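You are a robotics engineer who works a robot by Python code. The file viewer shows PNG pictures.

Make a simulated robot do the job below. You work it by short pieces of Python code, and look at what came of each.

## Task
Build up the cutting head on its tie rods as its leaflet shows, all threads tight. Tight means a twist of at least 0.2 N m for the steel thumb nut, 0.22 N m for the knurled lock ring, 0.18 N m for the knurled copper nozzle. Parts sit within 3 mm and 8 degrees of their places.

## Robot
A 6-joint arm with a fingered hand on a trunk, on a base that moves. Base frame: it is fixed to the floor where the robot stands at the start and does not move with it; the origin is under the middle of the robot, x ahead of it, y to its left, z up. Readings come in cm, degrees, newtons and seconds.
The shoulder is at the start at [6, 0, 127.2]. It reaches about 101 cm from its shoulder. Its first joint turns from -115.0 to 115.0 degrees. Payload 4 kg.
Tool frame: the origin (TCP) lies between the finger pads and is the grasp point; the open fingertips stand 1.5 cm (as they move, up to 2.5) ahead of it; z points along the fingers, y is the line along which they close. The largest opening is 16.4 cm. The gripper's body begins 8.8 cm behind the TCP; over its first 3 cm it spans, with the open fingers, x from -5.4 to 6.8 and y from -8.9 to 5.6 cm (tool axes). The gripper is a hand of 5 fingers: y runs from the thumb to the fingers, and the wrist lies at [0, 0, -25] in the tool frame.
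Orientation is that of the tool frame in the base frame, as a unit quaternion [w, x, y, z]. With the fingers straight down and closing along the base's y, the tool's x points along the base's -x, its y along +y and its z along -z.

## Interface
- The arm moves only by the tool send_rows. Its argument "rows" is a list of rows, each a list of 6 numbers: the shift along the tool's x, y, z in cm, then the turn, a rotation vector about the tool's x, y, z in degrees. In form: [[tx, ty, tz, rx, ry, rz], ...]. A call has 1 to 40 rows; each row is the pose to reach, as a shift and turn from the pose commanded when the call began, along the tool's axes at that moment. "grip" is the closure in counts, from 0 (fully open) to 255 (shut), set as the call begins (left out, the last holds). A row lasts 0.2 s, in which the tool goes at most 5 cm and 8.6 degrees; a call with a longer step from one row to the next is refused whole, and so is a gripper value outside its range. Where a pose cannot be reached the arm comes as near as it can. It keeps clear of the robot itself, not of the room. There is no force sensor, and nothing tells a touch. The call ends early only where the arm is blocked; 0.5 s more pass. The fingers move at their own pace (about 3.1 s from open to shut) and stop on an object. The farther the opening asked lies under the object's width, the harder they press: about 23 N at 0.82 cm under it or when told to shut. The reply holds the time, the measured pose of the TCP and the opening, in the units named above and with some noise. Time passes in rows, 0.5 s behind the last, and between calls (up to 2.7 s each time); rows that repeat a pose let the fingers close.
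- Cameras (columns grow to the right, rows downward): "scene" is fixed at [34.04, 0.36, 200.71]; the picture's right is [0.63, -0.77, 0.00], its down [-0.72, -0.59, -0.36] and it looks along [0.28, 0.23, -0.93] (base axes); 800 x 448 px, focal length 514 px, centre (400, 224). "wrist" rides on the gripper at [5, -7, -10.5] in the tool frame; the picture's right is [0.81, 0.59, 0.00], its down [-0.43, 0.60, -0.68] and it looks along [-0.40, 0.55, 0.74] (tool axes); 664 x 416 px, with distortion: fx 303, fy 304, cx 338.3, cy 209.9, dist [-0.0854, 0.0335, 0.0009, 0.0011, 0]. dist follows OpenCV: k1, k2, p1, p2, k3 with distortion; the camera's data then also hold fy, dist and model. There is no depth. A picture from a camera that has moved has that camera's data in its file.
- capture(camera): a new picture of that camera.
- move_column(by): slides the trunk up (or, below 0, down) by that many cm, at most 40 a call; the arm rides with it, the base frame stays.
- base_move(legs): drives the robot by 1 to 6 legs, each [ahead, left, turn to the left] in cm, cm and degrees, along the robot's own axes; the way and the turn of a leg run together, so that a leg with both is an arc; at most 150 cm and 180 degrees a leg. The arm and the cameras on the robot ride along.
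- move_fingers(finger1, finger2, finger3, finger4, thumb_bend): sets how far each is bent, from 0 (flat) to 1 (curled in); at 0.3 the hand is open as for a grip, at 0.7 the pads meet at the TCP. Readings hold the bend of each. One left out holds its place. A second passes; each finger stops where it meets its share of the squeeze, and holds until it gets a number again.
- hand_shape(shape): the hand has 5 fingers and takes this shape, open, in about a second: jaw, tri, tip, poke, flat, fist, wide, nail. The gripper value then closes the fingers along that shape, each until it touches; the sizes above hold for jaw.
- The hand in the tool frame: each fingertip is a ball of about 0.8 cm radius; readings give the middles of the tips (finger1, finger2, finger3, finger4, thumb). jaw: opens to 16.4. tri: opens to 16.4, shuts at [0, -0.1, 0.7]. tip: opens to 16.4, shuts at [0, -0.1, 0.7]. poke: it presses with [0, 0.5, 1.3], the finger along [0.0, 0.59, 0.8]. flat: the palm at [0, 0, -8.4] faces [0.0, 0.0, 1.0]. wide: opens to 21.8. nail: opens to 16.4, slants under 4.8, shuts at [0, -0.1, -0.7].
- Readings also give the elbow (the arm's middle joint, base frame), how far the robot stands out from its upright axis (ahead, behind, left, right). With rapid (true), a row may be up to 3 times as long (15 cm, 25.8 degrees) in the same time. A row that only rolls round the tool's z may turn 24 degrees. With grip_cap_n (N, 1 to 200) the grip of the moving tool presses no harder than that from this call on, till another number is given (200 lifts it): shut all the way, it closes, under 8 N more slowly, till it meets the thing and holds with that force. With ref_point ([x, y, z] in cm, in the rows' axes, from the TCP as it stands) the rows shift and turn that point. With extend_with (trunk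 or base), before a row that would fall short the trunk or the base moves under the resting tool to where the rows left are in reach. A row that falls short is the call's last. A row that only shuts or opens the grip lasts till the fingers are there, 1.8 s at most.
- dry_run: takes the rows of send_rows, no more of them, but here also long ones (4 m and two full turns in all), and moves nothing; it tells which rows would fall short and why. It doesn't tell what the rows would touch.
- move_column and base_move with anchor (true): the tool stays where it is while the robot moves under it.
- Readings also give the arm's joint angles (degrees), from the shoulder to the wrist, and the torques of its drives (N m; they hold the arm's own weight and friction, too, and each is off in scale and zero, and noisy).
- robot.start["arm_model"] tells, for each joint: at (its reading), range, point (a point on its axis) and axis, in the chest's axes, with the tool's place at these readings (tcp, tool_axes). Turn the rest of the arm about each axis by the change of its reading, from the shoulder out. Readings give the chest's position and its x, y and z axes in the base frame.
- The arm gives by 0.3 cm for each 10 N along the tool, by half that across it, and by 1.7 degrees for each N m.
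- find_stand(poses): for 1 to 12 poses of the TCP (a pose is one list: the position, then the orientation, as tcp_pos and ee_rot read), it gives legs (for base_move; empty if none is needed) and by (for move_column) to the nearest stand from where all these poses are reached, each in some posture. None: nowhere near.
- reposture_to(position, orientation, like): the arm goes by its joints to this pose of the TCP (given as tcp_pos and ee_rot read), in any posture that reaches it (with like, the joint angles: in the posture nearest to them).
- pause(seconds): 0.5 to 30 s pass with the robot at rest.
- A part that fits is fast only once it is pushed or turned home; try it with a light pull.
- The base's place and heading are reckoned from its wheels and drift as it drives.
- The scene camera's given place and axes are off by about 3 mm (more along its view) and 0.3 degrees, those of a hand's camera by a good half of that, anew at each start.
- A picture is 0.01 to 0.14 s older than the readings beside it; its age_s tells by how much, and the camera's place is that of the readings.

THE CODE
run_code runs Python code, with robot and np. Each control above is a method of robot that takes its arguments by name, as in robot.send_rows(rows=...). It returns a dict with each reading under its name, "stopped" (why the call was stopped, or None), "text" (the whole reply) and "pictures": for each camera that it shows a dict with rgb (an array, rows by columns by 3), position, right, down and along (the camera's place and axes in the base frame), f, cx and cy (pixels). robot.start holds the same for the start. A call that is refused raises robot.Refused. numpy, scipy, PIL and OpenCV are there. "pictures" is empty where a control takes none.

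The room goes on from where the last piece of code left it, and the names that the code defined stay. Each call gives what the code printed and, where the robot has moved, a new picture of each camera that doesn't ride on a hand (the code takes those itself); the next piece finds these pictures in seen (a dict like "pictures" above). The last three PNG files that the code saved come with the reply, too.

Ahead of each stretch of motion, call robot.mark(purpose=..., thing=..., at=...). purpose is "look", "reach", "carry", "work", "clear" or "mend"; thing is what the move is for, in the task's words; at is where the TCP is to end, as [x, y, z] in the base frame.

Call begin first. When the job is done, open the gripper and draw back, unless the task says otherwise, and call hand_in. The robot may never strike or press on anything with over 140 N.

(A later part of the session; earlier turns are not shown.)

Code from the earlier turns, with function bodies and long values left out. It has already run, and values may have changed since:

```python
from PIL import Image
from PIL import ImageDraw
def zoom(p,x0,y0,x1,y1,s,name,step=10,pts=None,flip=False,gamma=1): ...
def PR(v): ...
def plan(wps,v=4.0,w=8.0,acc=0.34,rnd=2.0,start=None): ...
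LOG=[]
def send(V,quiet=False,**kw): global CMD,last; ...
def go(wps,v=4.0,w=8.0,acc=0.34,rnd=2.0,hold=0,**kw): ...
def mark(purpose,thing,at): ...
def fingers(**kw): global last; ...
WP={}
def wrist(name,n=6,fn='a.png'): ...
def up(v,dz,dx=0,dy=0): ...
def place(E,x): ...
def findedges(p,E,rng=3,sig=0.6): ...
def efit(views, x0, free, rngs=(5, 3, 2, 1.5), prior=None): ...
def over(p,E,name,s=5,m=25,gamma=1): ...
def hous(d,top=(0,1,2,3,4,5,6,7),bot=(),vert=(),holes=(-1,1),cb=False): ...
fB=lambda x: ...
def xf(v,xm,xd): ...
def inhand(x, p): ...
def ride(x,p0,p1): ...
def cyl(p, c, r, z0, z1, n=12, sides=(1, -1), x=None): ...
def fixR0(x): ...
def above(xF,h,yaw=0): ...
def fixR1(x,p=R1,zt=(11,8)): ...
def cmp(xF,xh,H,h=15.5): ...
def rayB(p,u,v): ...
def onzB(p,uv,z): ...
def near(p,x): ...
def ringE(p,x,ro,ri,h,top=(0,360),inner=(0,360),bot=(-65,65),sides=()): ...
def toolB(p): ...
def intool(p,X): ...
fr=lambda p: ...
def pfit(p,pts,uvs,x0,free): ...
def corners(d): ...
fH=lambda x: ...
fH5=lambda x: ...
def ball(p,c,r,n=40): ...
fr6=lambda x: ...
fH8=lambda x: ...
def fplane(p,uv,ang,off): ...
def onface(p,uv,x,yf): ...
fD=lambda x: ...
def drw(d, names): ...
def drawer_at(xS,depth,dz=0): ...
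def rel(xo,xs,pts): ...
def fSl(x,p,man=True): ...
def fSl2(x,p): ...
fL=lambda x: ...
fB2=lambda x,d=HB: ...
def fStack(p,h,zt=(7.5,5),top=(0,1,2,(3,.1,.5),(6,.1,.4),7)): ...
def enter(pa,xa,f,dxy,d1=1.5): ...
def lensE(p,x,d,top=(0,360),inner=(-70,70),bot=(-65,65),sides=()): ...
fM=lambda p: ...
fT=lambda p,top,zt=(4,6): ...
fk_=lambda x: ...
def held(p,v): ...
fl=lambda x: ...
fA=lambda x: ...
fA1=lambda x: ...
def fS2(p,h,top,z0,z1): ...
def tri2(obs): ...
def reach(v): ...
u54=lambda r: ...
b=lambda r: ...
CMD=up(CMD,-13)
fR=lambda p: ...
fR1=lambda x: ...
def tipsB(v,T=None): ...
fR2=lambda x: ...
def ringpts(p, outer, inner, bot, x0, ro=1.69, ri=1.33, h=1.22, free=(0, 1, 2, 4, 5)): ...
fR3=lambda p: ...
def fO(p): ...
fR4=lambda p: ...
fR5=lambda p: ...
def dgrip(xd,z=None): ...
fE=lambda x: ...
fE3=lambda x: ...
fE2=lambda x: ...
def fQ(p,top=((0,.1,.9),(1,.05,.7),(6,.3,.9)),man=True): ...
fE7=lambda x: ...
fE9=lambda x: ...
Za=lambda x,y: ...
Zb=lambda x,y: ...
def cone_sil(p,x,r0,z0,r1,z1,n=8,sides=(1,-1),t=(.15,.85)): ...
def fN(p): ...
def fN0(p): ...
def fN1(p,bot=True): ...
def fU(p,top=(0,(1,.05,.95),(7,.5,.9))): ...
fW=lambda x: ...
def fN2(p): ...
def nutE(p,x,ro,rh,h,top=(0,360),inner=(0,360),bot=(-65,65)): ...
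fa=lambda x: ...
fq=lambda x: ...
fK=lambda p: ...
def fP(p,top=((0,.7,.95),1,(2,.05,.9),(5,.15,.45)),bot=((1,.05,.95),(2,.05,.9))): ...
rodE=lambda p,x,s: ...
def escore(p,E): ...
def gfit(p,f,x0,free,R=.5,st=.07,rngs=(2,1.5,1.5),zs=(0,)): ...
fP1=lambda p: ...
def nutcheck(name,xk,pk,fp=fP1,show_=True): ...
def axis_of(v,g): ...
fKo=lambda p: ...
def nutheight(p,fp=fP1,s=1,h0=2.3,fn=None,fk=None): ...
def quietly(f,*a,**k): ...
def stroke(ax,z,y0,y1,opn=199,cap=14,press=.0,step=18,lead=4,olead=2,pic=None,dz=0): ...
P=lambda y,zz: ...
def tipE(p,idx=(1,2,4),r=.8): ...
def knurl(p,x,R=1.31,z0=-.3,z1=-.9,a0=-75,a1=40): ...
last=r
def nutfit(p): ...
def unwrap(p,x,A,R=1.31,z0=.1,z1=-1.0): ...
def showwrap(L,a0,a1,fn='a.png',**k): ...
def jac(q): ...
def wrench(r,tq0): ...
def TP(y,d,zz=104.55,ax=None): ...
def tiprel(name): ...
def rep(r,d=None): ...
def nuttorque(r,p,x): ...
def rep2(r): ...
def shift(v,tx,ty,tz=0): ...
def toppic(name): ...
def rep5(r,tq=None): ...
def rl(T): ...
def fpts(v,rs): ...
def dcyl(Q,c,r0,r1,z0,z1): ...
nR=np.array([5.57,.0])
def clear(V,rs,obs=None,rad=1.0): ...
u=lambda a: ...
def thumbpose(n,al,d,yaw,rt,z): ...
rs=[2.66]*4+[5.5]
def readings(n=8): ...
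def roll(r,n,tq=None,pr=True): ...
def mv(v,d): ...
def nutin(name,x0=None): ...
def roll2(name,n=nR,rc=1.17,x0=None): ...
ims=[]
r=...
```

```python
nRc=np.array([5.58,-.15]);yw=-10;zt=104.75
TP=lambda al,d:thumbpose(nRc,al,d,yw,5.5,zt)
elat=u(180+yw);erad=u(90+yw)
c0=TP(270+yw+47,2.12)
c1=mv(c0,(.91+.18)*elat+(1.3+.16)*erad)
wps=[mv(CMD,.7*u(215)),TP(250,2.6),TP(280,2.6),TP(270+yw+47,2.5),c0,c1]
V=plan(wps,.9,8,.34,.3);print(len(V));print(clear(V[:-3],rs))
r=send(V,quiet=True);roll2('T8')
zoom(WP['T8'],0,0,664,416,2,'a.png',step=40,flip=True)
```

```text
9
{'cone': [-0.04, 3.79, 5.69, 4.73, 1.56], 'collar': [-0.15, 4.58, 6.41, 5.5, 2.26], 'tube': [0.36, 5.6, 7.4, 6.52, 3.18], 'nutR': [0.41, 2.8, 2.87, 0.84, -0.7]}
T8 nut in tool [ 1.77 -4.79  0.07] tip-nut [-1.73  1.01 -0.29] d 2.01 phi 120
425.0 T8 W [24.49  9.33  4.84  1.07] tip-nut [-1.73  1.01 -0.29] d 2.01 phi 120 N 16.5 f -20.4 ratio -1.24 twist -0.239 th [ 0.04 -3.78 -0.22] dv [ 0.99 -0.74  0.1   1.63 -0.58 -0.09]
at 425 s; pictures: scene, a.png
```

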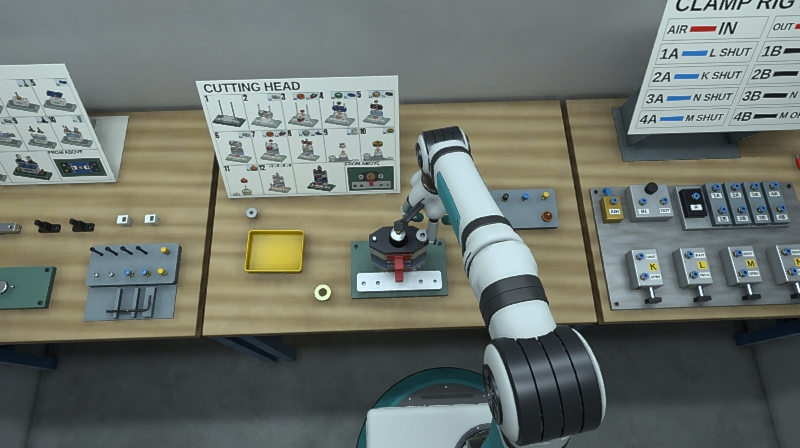

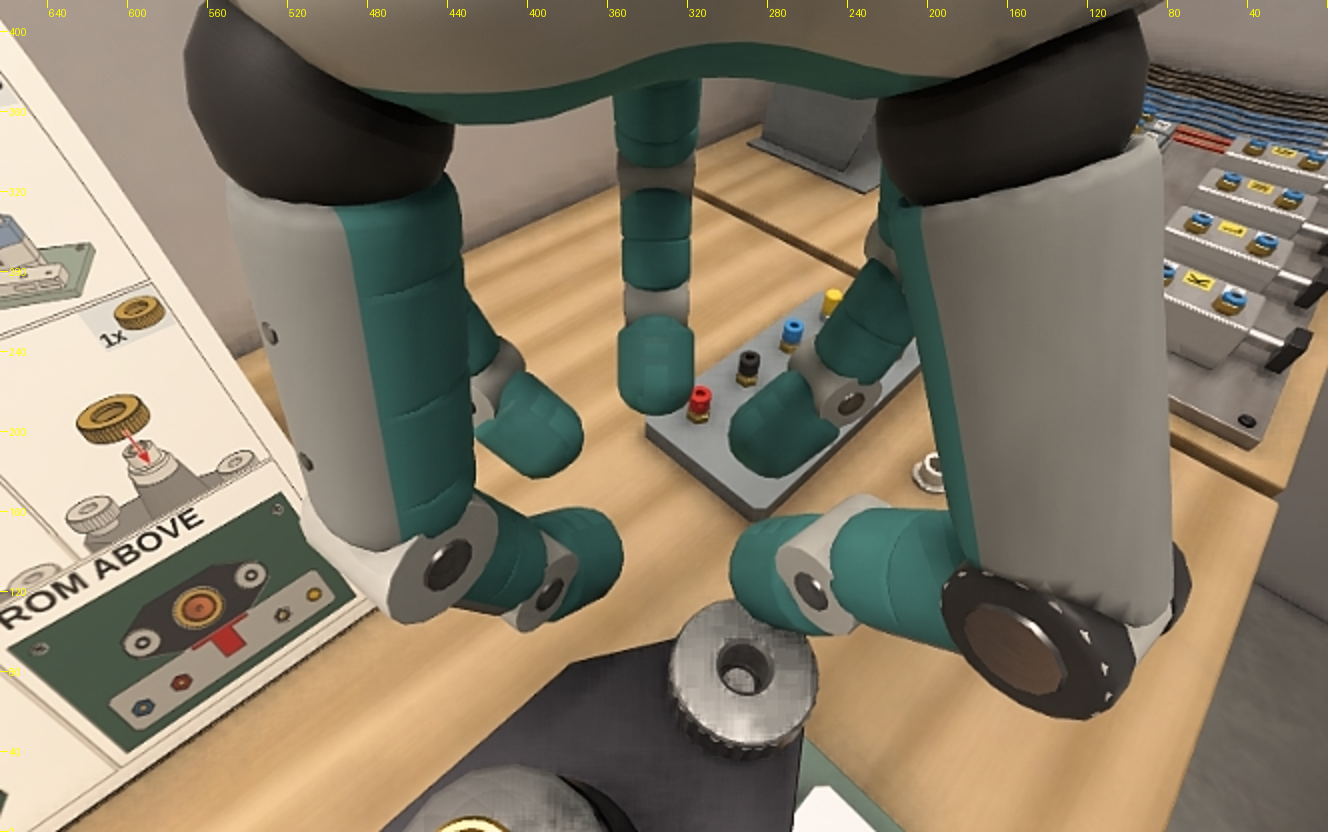

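```python
print(last['text'])
showwrap([(WP[n_],WP[n_]['xk']) for n_ in ['T3','T4','T7','T8']],150,280,fn='b.png')
print(V.round(2))
```

```text
clock: 425.0
tcp_pos: [68.72, 19.29, 104.85]
ee_rot: [-0.001, 0.477, 0.879, -0.005]
grip_width: 2.53
shape: fingers
bend: [0.61, 0.61, 0.61, 0.61, 0.47]
fingertips: [[2.5, -0.83, 0.67], [1.63, 2.1, 0.83], [-1.48, 2.07, 0.66], [-2.62, -0.9, 0.71], [0.04, -3.78, -0.22]]
joint angles: [-9.1, 12.4, 0.0, 109.3, -0.1, 58.8, 17.2]
joint torques: [-4.81, -16.16, 0.61, -10.63, 5.43, -4.19, 0.98]
elbow: [45.61, -8.26, 147.58]
joints allow a turn about the tool's z of: [150.0, -190.0]
trunk travel left (down, up): [-67.0, 32.0]
robot x, y, heading: [33.6, -20.82, 41.3]
stands out: [59.4, 33.4, 30.8, 30.8]
chest position: [33.88, -21.19, 114.05]
chest axes: [[0.7532, 0.6578, 0.0006], [-0.6578, 0.7532, 0.0017], [0.0007, -0.0016, 1.0]]
[[  5.98   3.89 104.68 -10.     0.     0.  ]
 [  5.65   3.44 104.7  -10.     0.     0.  ]
 [  5.97   2.79 104.75 -10.     0.     0.  ]
 [  6.82   2.73 104.75 -10.     0.     0.  ]
 [  7.6    3.04 104.75 -10.     0.     0.  ]
 [  7.77   3.67 104.75 -10.     0.     0.  ]
 [  7.38   4.43 104.75 -10.     0.     0.  ]
 [  7.12   4.94 104.75 -10.     0.     0.  ]
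 [  6.99   5.2  104.75 -10.     0.     0.  ]]
at 425 s; pictures: b.png
```

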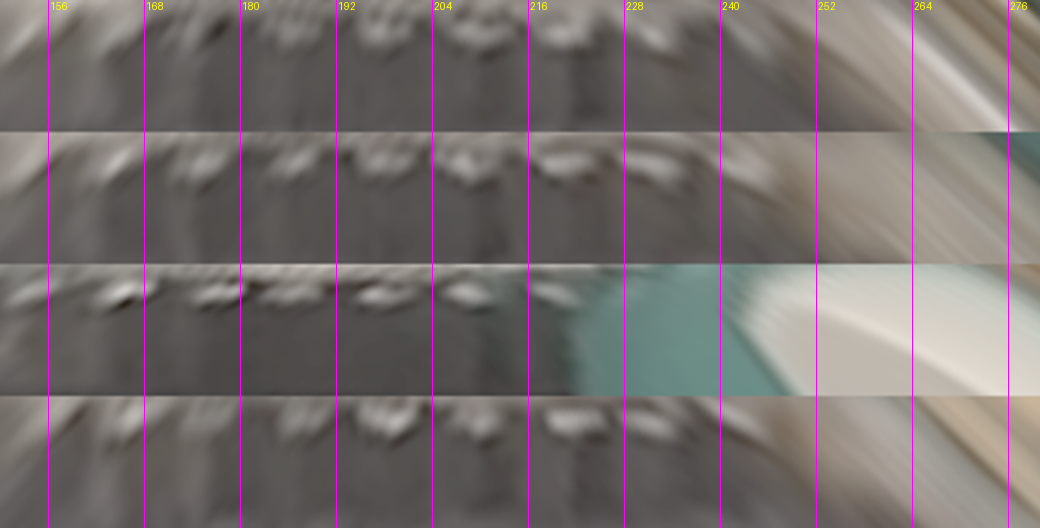

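```python
r=go([mv(CMD,-1.3*elat-.3*erad),TP(270+yw+58,3.0)],v=1.0,rnd=.3,quiet=True);roll(r,nRc)
r=fingers(thumb_bend=.465);roll(r,nRc)
p=wrist('T9')
```

```text
426.4 F [-0.1  0.1  1. ] tip [  8.1    0.32 105.3 ] al 10 d 2.56 N 0.1 f -0.1 mu -1.11 J7 0.02 th [0.01, -2.98, -0.58] dv [-0.14 -0.01 -0.03  0.03  0.07  0.15] 
bend [0.61, 0.61, 0.61, 0.61, 0.46] r [2.63 2.66 2.54 2.77 5.69] z [0.67 0.83 0.66 0.71 0.61] lat [ 0.02  0.08  0.02 -0.05 -0.01] w 3.95
427.3 F [-0.2 -0.1  1.2] tip [  7.63  -2.35 104.11] al -47 d 3.01 N 0.0 f 0.2 mu 6.51 J7 -0.02 th [0.01, -5.69, 0.61] dv [-0.14 -0.01 -0.03  0.03  0.07  0.15]
at 427 s; pictures: scene, a.png
```

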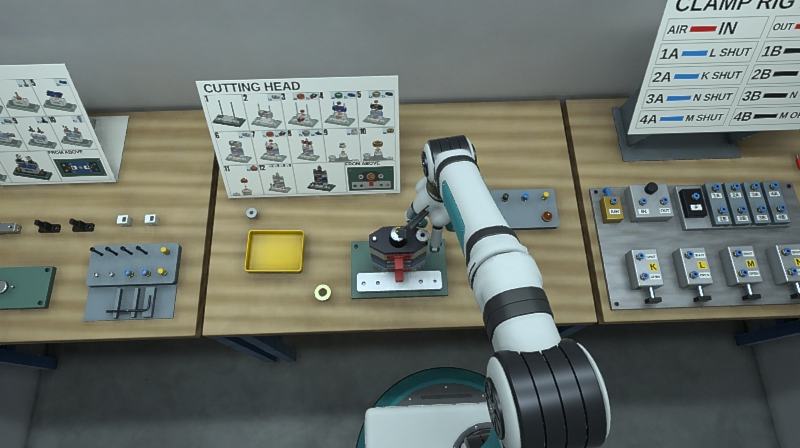

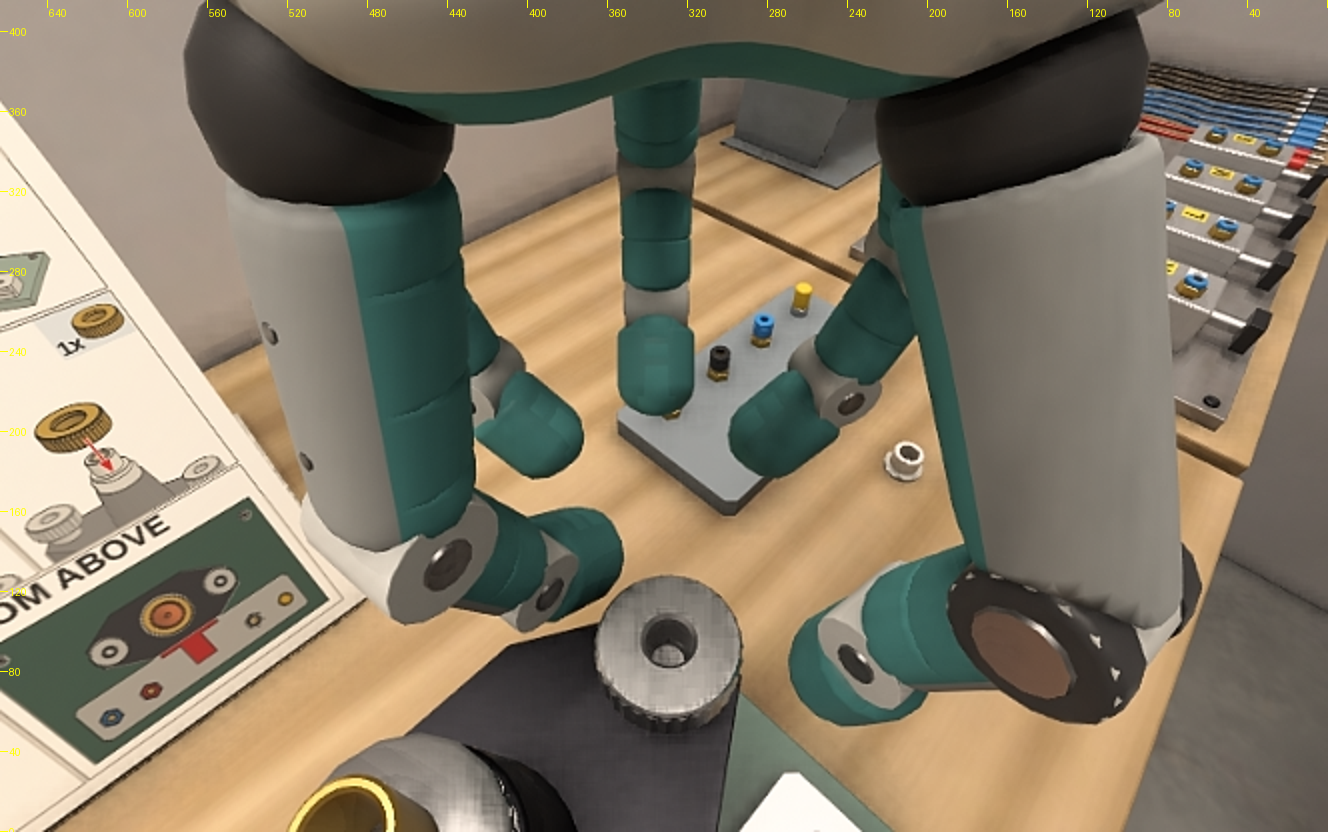

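```python
x9=nutin('T9');t9=intool(WP['T9'],x9[:3]);pc,Rc=PR(CMD);print('nut in CMD coords',(pc+Rc@t9).round(2))
TP=lambda al,d:thumbpose(nRc,al,d,yw,5.69,zt)
c0=TP(270+yw+47,2.12)
c1=mv(c0,(.91+.25)*elat+(1.2+.16)*erad)
r=go([TP(270+yw+47,2.5),c0,c1],v=.7,rnd=.3,quiet=True);roll2('T10')
zoom(WP['T10'],0,0,664,416,2,'a.png',step=40,flip=True)
```

```text
fit [  5.58  -0.17 104.87   0.     0.     0.  ] med 0.19 in 0.95 sd [0.01 0.01 0.03]
T9 nut in tool [ 2.58 -3.67 -0.03] tip-nut [-2.57 -2.02  0.64] d 3.27 phi 52
nut in CMD coords [  5.59   0.09 104.78]
T10 nut in tool [ 1.15 -4.56  0.14] tip-nut [-1.16 -1.5   0.56] d 1.90 phi 38
429.2 T10 W [13.55 16.57  3.19  0.69] tip-nut [-1.16 -1.5   0.56] d 1.90 phi 38 N 21.4 f 0.6 ratio 0.03 twist 0.007 th [-0.01 -6.06  0.7 ] dv [ 0.46 -0.95 -0.03  1.21 -0.69 -0.13]
at 429 s; pictures: scene, a.png
```

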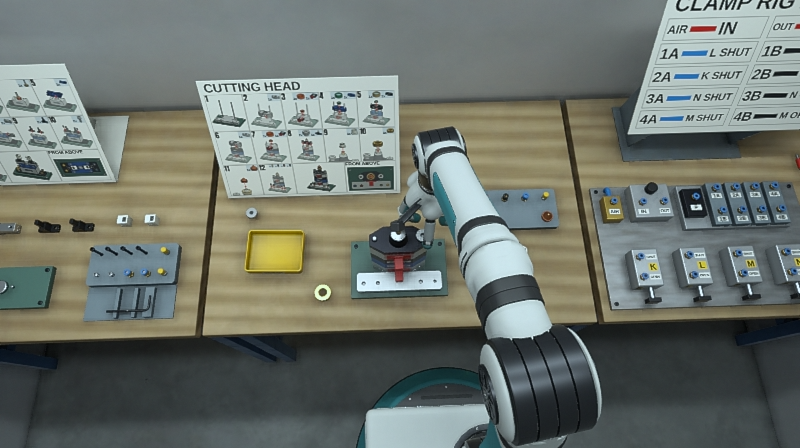

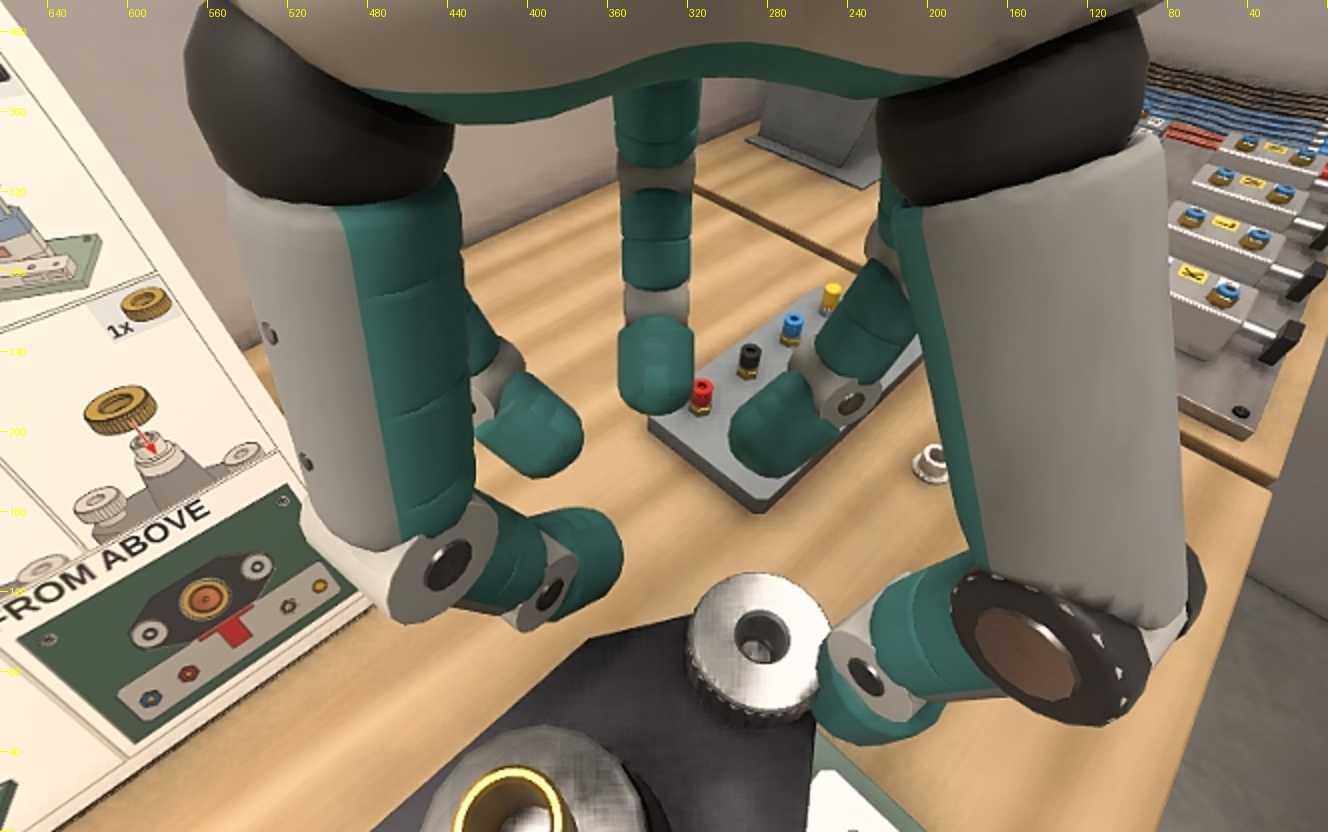

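```python
def phi_of(name):
    p=WP[name];t=intool(p,p['xk'][:3]);d=np.array(p['r']['fingertips'][4])-t;return np.degrees(np.arctan2(-d[0],-d[1]))
for i,(dl,dr) in enumerate([(.6,.15),(.45,.1),(.35,.05),(.3,0)]):
    r=send([mv(CMD,dl*elat+dr*erad)],quiet=True);nm='T1%d'%(i+1);N,f=roll2(nm)
    if f*1.2>26 or phi_of(nm)<18: break
zoom(WP[nm],0,0,664,416,2,'a.png',step=40,flip=True)
showwrap([(WP[n_],WP[n_]['xk']) for n_ in ['T9','T10']+['T1%d'%(j+1) for j in range(i+1)]],150,280,fn='b.png')
```

```text
T11 nut in tool [ 1.04 -4.41  0.11] tip-nut [-1.   -1.58  0.57] d 1.87 phi 33
429.7 T11 W [23.16 22.77  3.98  1.2 ] tip-nut [-1.   -1.58  0.57] d 1.87 phi 33 N 31.7 f 7.3 ratio 0.23 twist 0.085 th [ 0.04 -5.99  0.68] dv [ 0.95 -1.25  0.04  1.88 -0.97 -0.36]
T12 nut in tool [ 0.87 -4.56  0.2 ] tip-nut [-0.89 -1.71  0.52] d 1.92 phi 27
430.4 T12 W [31.25 25.01  5.16  1.68] tip-nut [-0.89 -1.71  0.52] d 1.92 phi 27 N 36.6 f 16.2 ratio 0.44 twist 0.190 th [-0.02 -6.27  0.72] dv [ 1.11 -1.3  -0.04  2.91 -0.92 -0.47]
T13 nut in tool [-0.61 -4.53  0.21] tip-nut [ 0.6  -1.8   0.34] d 1.90 phi -18
431.1 T13 W [-5.86 21.11  2.69 -0.51] tip-nut [ 0.6  -1.8   0.34] d 1.90 phi -18 N 21.9 f 1.1 ratio 0.05 twist 0.013 th [-0.01 -6.33  0.55] dv [-0.1  -1.04  0.05  1.73 -0.47 -0.05]
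at 431 s; pictures: scene, a.png, b.png
```

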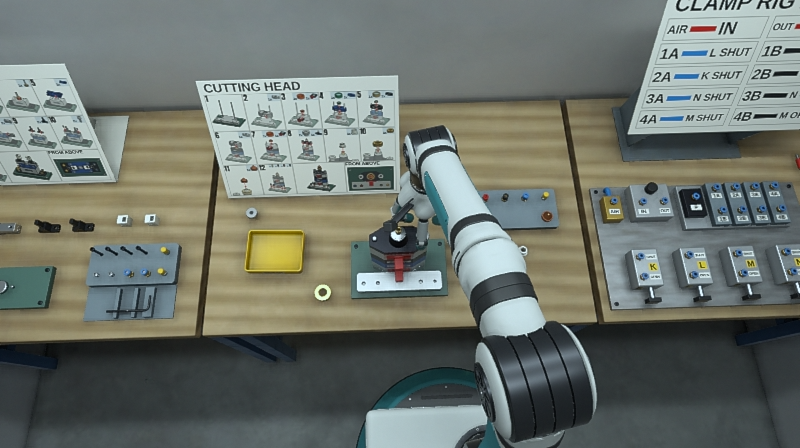

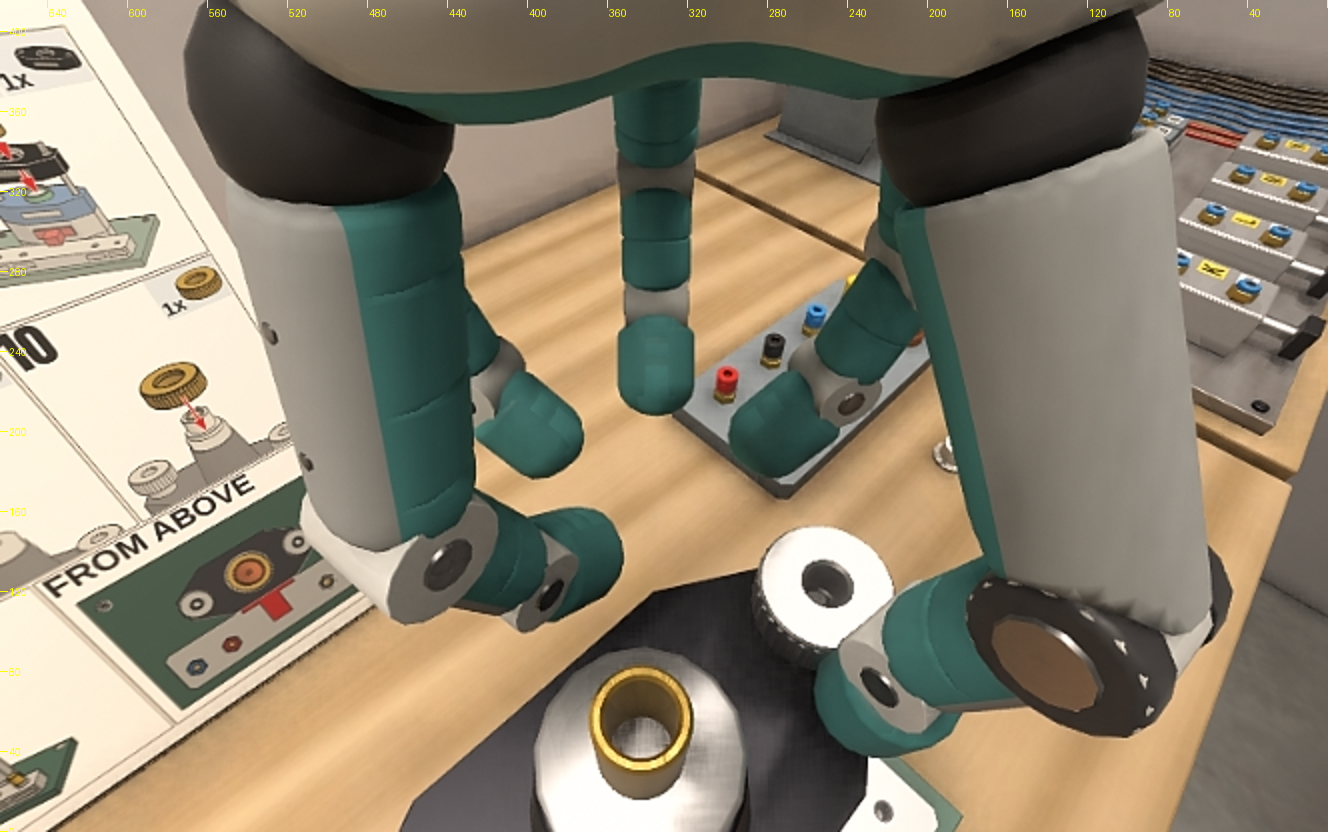

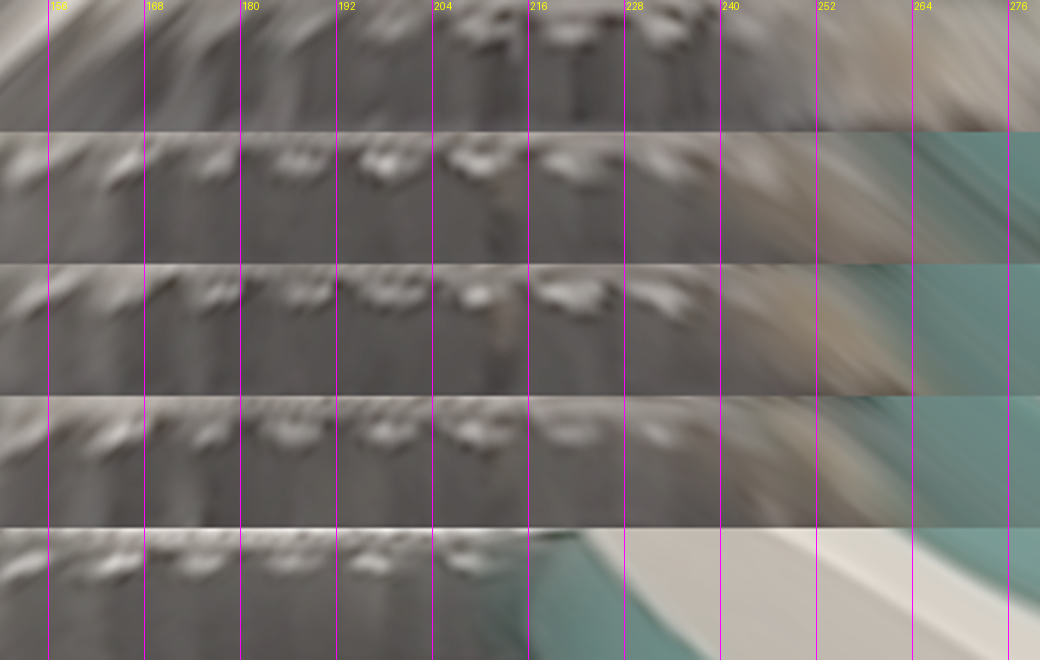

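```python
r=fingers(thumb_bend=.385);roll(r,nRc)
rt=-r['fingertips'][4][1];print('rt',rt)
p=wrist('T14',fn=None);x=nutin('T14')
showwrap([(WP[n_],WP[n_]['xk']) for n_ in ['T10','T12','T13','T14']],150,280,fn='b.png')
zoom(WP['T14'],0,0,664,416,2,'a.png',step=40,flip=True)
```

```text
bend [0.61, 0.61, 0.61, 0.61, 0.44] r [2.63 2.66 2.54 2.77 5.69] z [0.67 0.83 0.66 0.71 0.46] lat [ 0.02  0.08  0.02 -0.05 -0.02] w 3.98
432.1 F [ 14.5 -21.9   9.5] tip [  4.02   0.91 104.42] al 146 d 1.88 N 24.3 f -9.9 mu -0.41 J7 -1.0 th [0.02, -5.69, 0.46] dv [-0.4   0.63  0.22 -1.81  0.98  0.33] 
rt 5.69
fit [  5.32  -0.18 104.93   0.     0.     0.  ] med 0.15 in 0.83 sd [0.01 0.   0.03]
T14 nut in tool [-1.44 -6.4  -0.13] tip-nut [1.46 0.71 0.59] d 1.63 phi -116
at 432 s; pictures: scene, b.png, a.png
```

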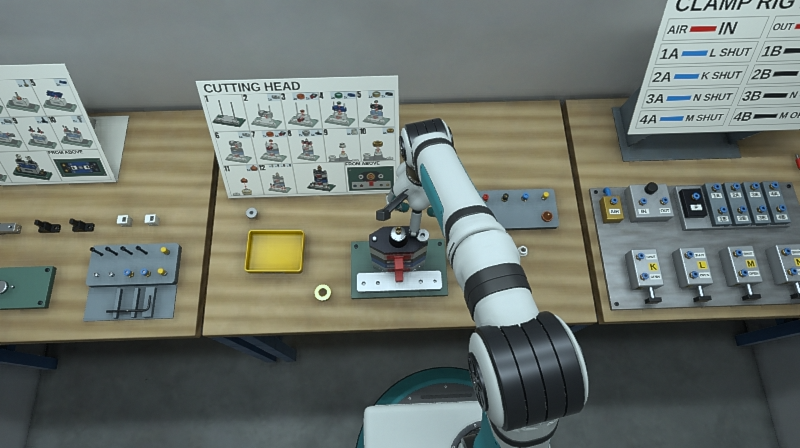

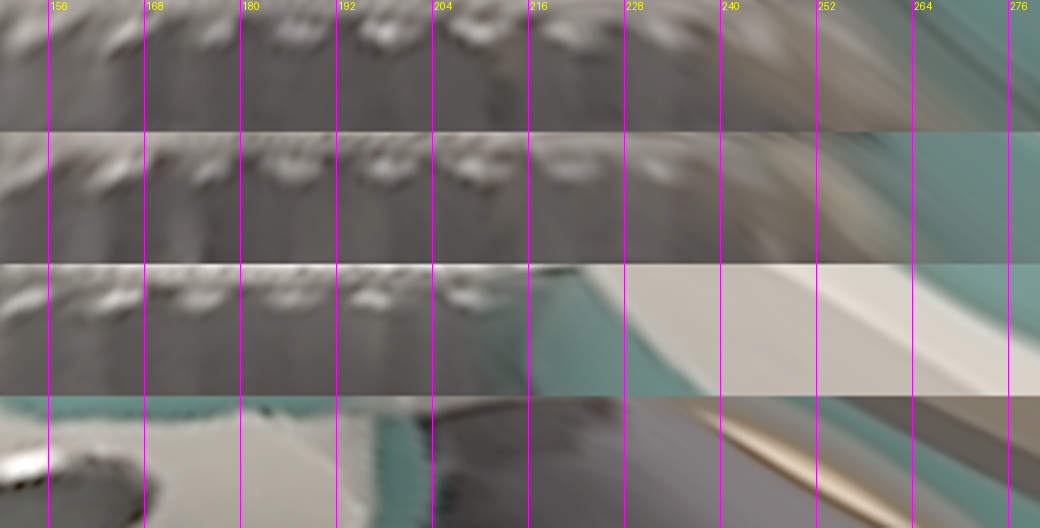

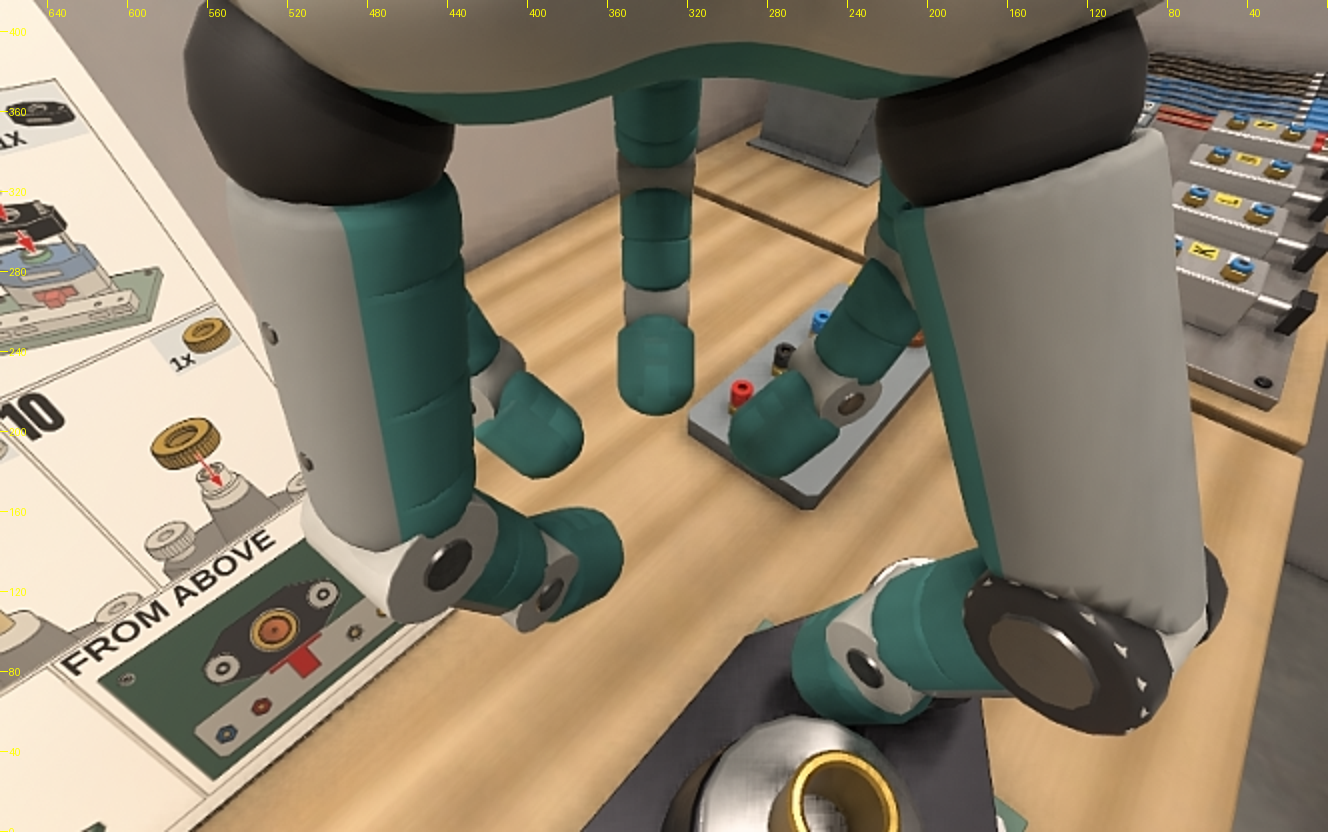

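```python
mark('mend','first thumb nut',TP(270+yw+62,2.9))
r=fingers(thumb_bend=.555);roll(r,nRc)
nRc=np.array([5.58,.03]);S_=TP(270+yw+62,2.9)
wps=[up(mv(CMD,[.2,.3]),2.3),up(S_,2.3),S_]
V=plan(wps,2.0,8,.34,1.2);print(clear(V,[2.66]*4+[3.8]))
r=send(V,quiet=True);roll(r,nRc)
r=fingers(thumb_bend=.46);roll(r,nRc)
p=wrist('T15',fn=None);x=nutin('T15');t9=intool(p,x[:3]);pc,Rc=PR(CMD);print('nut in CMD coords',(pc+Rc@t9).round(2))
showwrap([(WP[n_],WP[n_]['xk']) for n_ in ['T2','T9','T10','T15']],150,280,fn='b.png')
zoom(WP['T15'],0,0,664,416,2,'a.png',step=40,flip=True)
```

```text
bend [0.61, 0.61, 0.61, 0.61, 0.58] r [2.63 2.66 2.59 2.77 4.02] z [0.67 0.83 0.71 0.71 1.07] lat [ 0.02  0.08  0.01 -0.05 -0.02] w 2.58
433.4 F [ 0.7 -3.1  2. ] tip [  4.59   1.9  104.02] al 116 d 2.27 N 3.1 f -0.8 mu -0.25 J7 -0.05 th [0.02, -4.02, 1.07] dv [-0.2  -0.    0.32 -1.4  -0.25  0.4 ] 
{'cone': [2.13, 6.4, 7.6, 5.9, 1.74], 'collar': [1.83, 6.83, 8.1, 6.4, 1.69], 'tube': [1.92, 7.63, 9.02, 7.34, 2.25], 'nutR': [1.08, 4.27, 5.39, 2.95, -0.23]}
435.0 F [0.1 0.2 1.3] tip [  8.15   0.25 103.67] al 5 d 2.58 N -0.1 f -0.2 mu -194.88 J7 0.01 th [0.02, -3.65, 1.12] dv [-0.05 -0.01  0.04  0.03  0.    0.  ] 
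bend [0.61, 0.61, 0.61, 0.61, 0.47] r [2.63 2.66 2.6  2.77 5.61] z [0.67 0.83 0.65 0.71 0.75] lat [ 0.02  0.08  0.07 -0.05 -0.04] w 3.92
435.8 F [-0.2 -0.1  1.3] tip [  7.8   -1.7  104.08] al -38 d 2.81 N 0.1 f 0.2 mu 2.26 J7 -0.02 th [0.04, -5.61, 0.75] dv [-0.05 -0.03  0.08  0.03  0.    0.  ] 
fit [  5.51  -0.08 104.91   0.     0.     0.  ] med 0.28 in 0.9 sd [0.01 0.01 0.03]
T15 nut in tool [ 2.6  -4.31  0.06] tip-nut [-2.56 -1.3   0.69] d 2.87 phi 63
nut in CMD coords [  5.54   0.05 104.69]
at 436 s; pictures: scene, b.png, a.png
```

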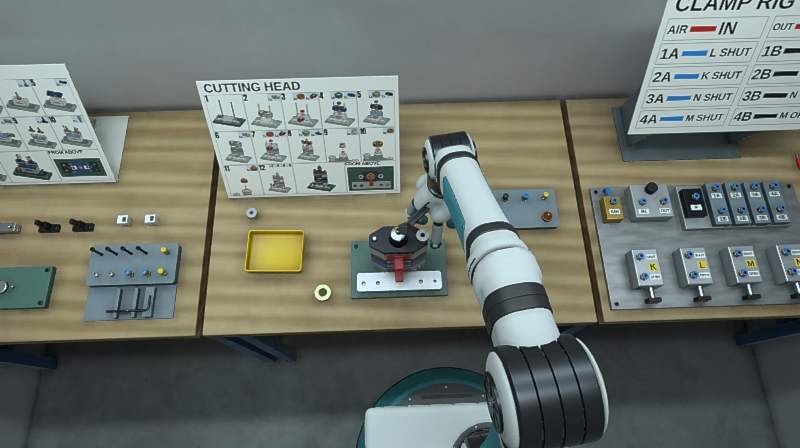

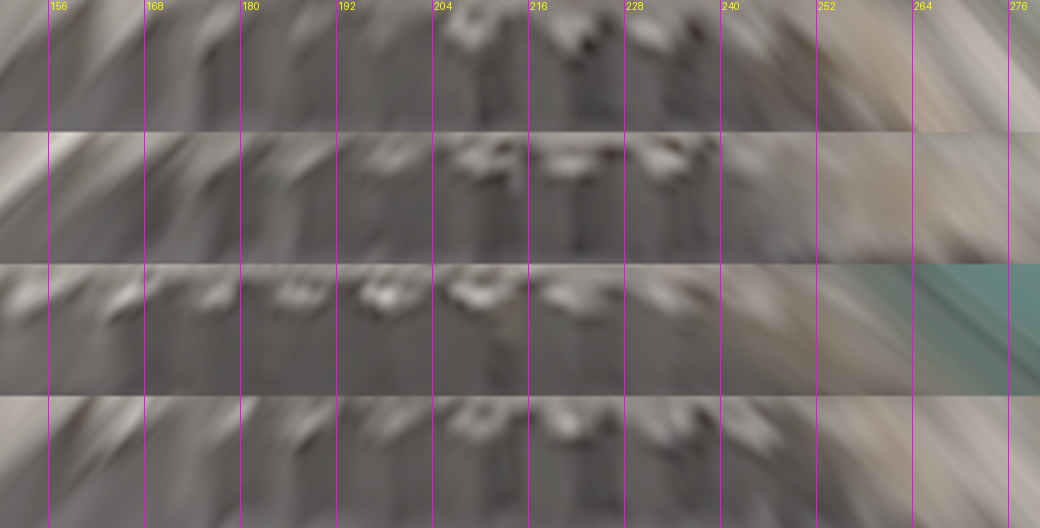

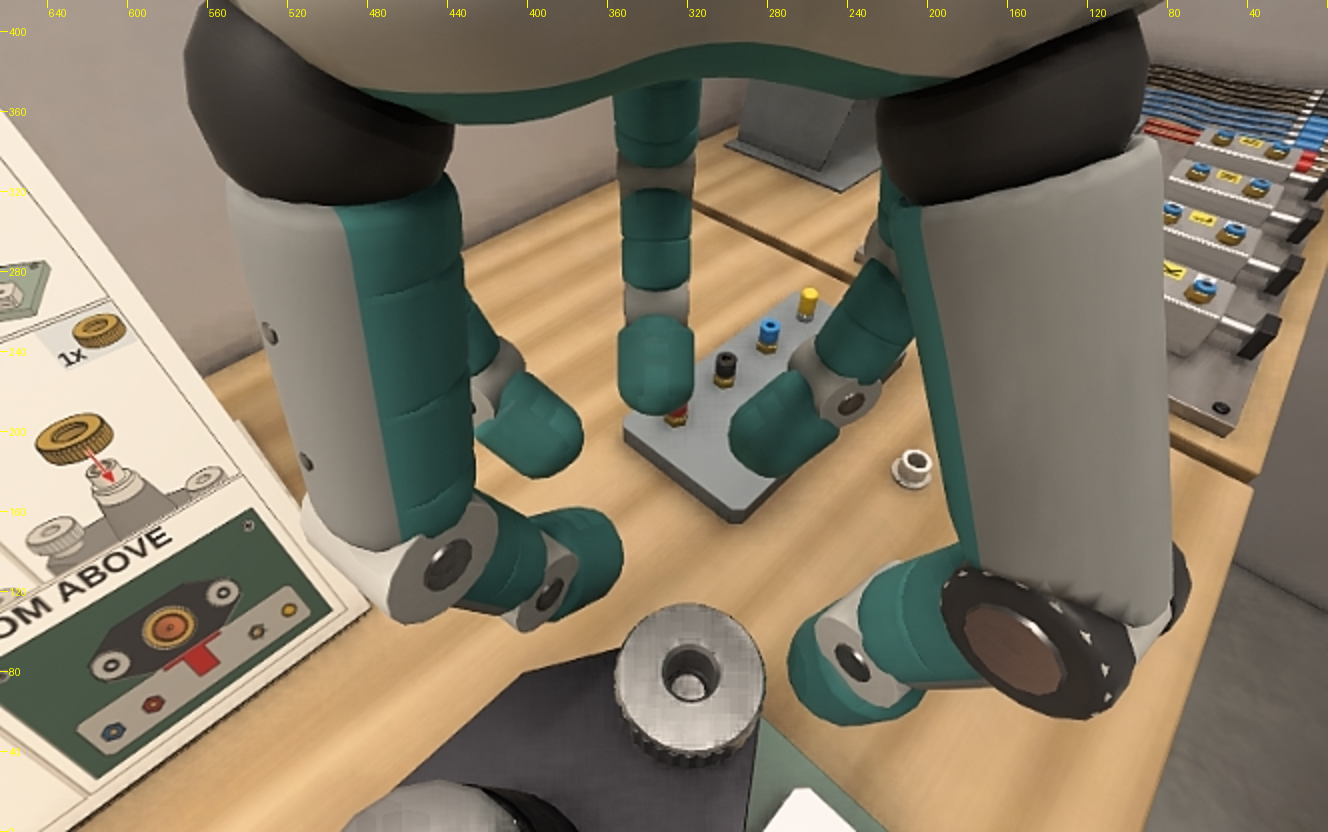

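```python
def rollup(n,yw,rt,zt,tag,phi0=56,d0=2.12,steps=((.65,.05),(.45,.05),(.3,0),(.25,0)),fmax=20.5,first=(1.7,1.45),rfun=None):
    el=u(180+yw);er=u(90+yw);T=lambda al,d:thumbpose(n,al,d,yw,rt,zt)
    c0=T(270+yw+phi0,d0);c1=mv(c0,first[0]*el+first[1]*er);rfun=rfun or roll2
    r=go([T(270+yw+phi0,d0+.35),c0,c1],v=.9,rnd=.3,quiet=True);N,f=rfun(tag+'0');names=[tag+'0']
    for i,(dl,dr) in enumerate(steps):
        if f>=fmax or phi_of(names[-1])<25 or r['stopped']: break
        r=send([mv(CMD,dl*el+dr*er)],quiet=True);names.append(tag+str(i+1));N,f=rfun(names[-1])
    if phi_of(names[-1])>=20:
        e=T(270+yw+phi0,d0+.9);r=send([(CMD+c0)/2-np.r_[.3*el,0,0,0,0],mv(c0,-.2*el),e],quiet=True)
    return names
mark('work','first thumb nut',TP(270+yw+56,2.1))
nRc=np.array([5.56,.04])
names=rollup(nRc,yw,5.61,zt,'U');roll(last,nRc)
p=wrist('U9',fn=None);x=nutin('U9')
showwrap([(WP[n_],WP[n_]['xk']) for n_ in ['T15']+names+['U9']],150,280,fn='b.png')
zoom(WP['U9'],0,0,664,416,2,'a.png',step=40,flip=True)
```

```text
U0 nut in tool [ 1.01 -4.94  0.1 ] tip-nut [-1.05 -1.61  0.42] d 1.92 phi 33
437.5 U0 W [19.1  18.45  1.72  1.09] tip-nut [-1.05 -1.61  0.42] d 1.92 phi 33 N 25.9 f 5.9 ratio 0.23 twist 0.069 th [-0.04 -6.55  0.52] dv [ 0.73 -1.06 -0.1   1.88 -0.54 -0.2 ]
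U1 nut in tool [ 0.84 -4.81  0.09] tip-nut [-0.82 -1.56  0.5 ] d 1.76 phi 28
438.2 U1 W [28.31 22.38  2.62  1.59] tip-nut [-0.82 -1.56  0.5 ] d 1.76 phi 28 N 33.0 f 14.6 ratio 0.44 twist 0.171 th [ 0.02 -6.37  0.59] dv [ 0.92 -1.34 -0.26  2.81 -0.82 -0.43]
U2 nut in tool [-1.49 -5.01  0.18] tip-nut [ 1.47 -0.86  0.35] d 1.70 phi -60
438.9 U2 W [-12.43  14.    -0.06  -0.88] tip-nut [ 1.47 -0.86  0.35] d 1.70 phi -60 N 17.8 f 5.8 ratio 0.33 twist 0.068 th [-0.02 -5.87  0.53] dv [-0.87 -0.74  0.07  0.7  -0.25  0.03]
438.9 F [14.5 11.8  0. ] tip [  3.77  -0.44 104.32] al -165 d 1.85 N 17.1 f 7.7 mu 0.45 J7 -0.85 th [-0.02, -5.87, 0.53] dv [-0.87 -0.74  0.07  0.7  -0.25  0.03] 
fit [  5.47  -0.03 104.86   0.     0.     0.  ] med 0.1 in 0.9 sd [0.03 0.01 0.04]
U9 nut in tool [-1.49 -5.01  0.18] tip-nut [ 1.47 -0.86  0.35] d 1.70 phi -60
at 439 s; pictures: scene, b.png, a.png
```

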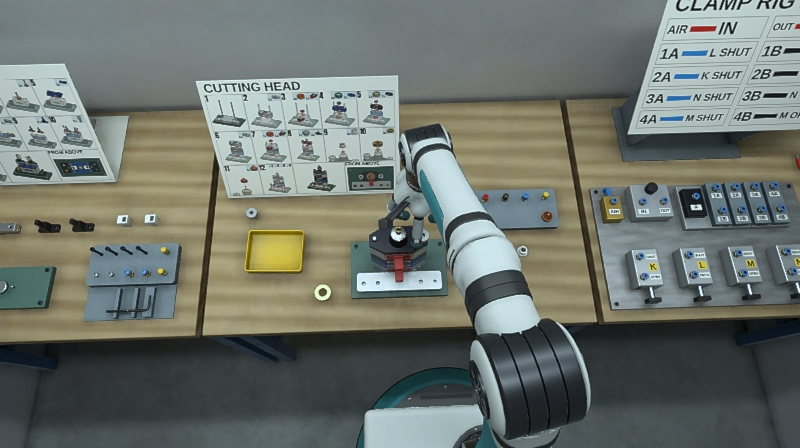

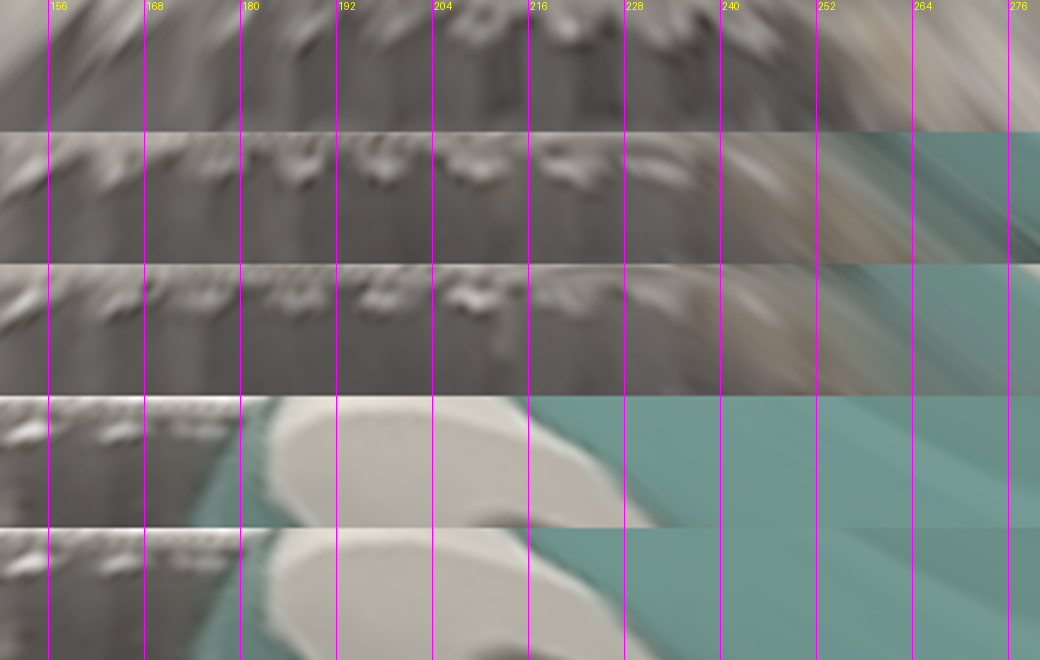

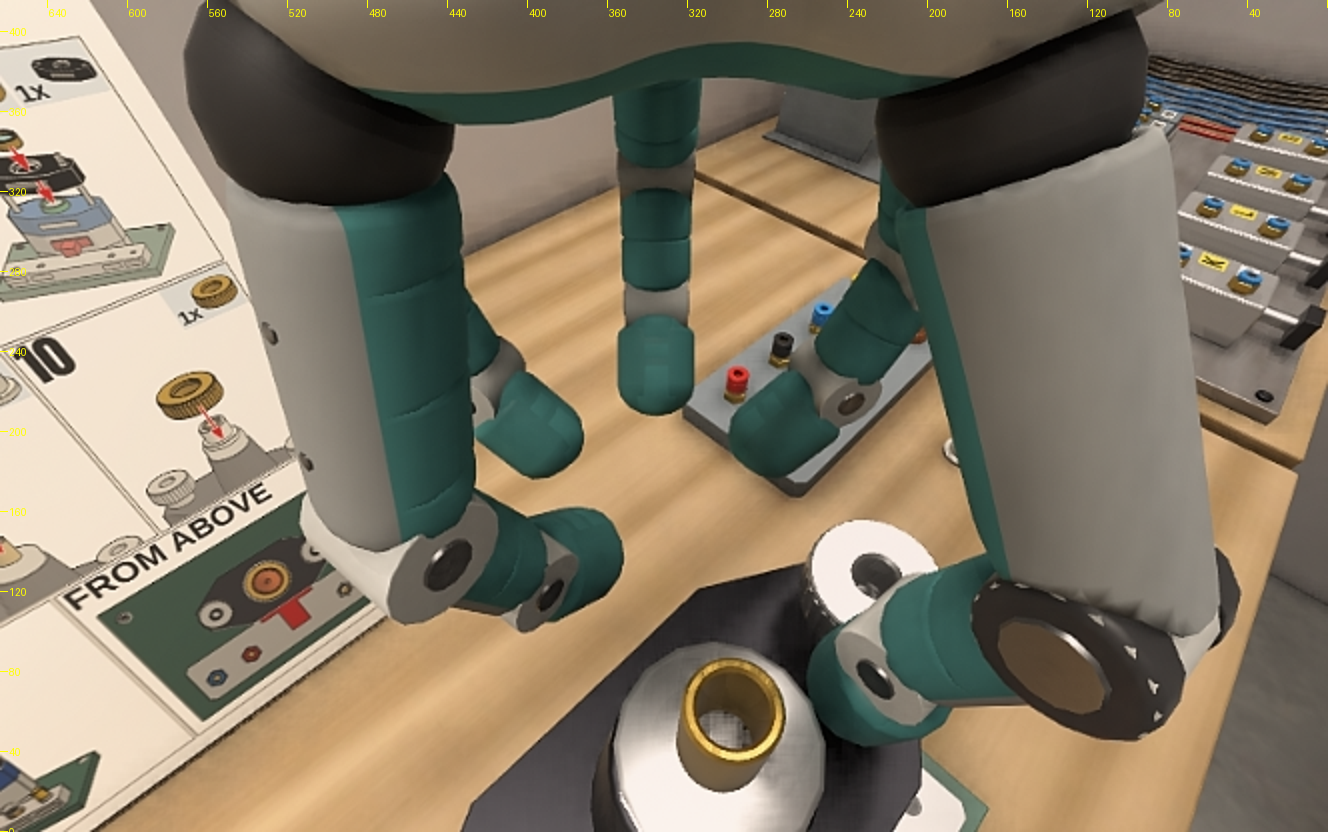

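```python
TP=lambda al,d:thumbpose(nRc,al,d,yw,5.61,zt)
S_=TP(270+yw+90,2.8)
wps=[up(mv(CMD,[-.1,.5]),2.3),up(S_,2.3),S_]
r=go(wps,v=2.0,rnd=1.2,quiet=True);roll(r,nRc)
r=fingers(thumb_bend=.465);roll(r,nRc)
p=wrist('V0',fn=None);x=nutin('V0');t9=intool(p,x[:3]);pc,Rc=PR(CMD);print('nut in CMD coords',(pc+Rc@t9).round(2))
showwrap([(WP[n_],WP[n_]['xk']) for n_ in ['T2','T15','V0']],150,280,fn='b.png')
zoom(WP['V0'],0,0,664,416,2,'a.png',step=40,flip=True)
```

```text
440.5 F [0.  0.2 1.7] tip [  8.22  -0.67 104.11] al -15 d 2.75 N 0.1 f -0.2 mu -4.31 J7 0.0 th [0.01, -5.77, 0.7] dv [-0.06 -0.07  0.05  0.03 -0.04  0.11] 
bend [0.61, 0.61, 0.61, 0.61, 0.46] r [2.63 2.66 2.6  2.77 5.77] z [0.67 0.83 0.65 0.71 0.7 ] lat [ 0.02  0.08  0.07 -0.05 -0.01] w 4.0
441.4 F [-0.3 -0.1  2.1] tip [  8.2   -0.64 104.12] al -15 d 2.73 N 0.3 f 0.2 mu 0.71 J7 -0.05 th [0.01, -5.77, 0.7] dv [-0.08 -0.04  0.08  0.03  0.11  0.04] 
fit [  5.58  -0.03 104.67   0.     0.     0.  ] med 0.17 in 1.0 sd [0.01 0.   0.02]
V0 nut in tool [ 2.66 -5.6   0.26] tip-nut [-2.65 -0.17  0.44] d 2.66 phi 86
nut in CMD coords [  5.7    0.03 104.49]
at 441 s; pictures: scene, b.png, a.png
```

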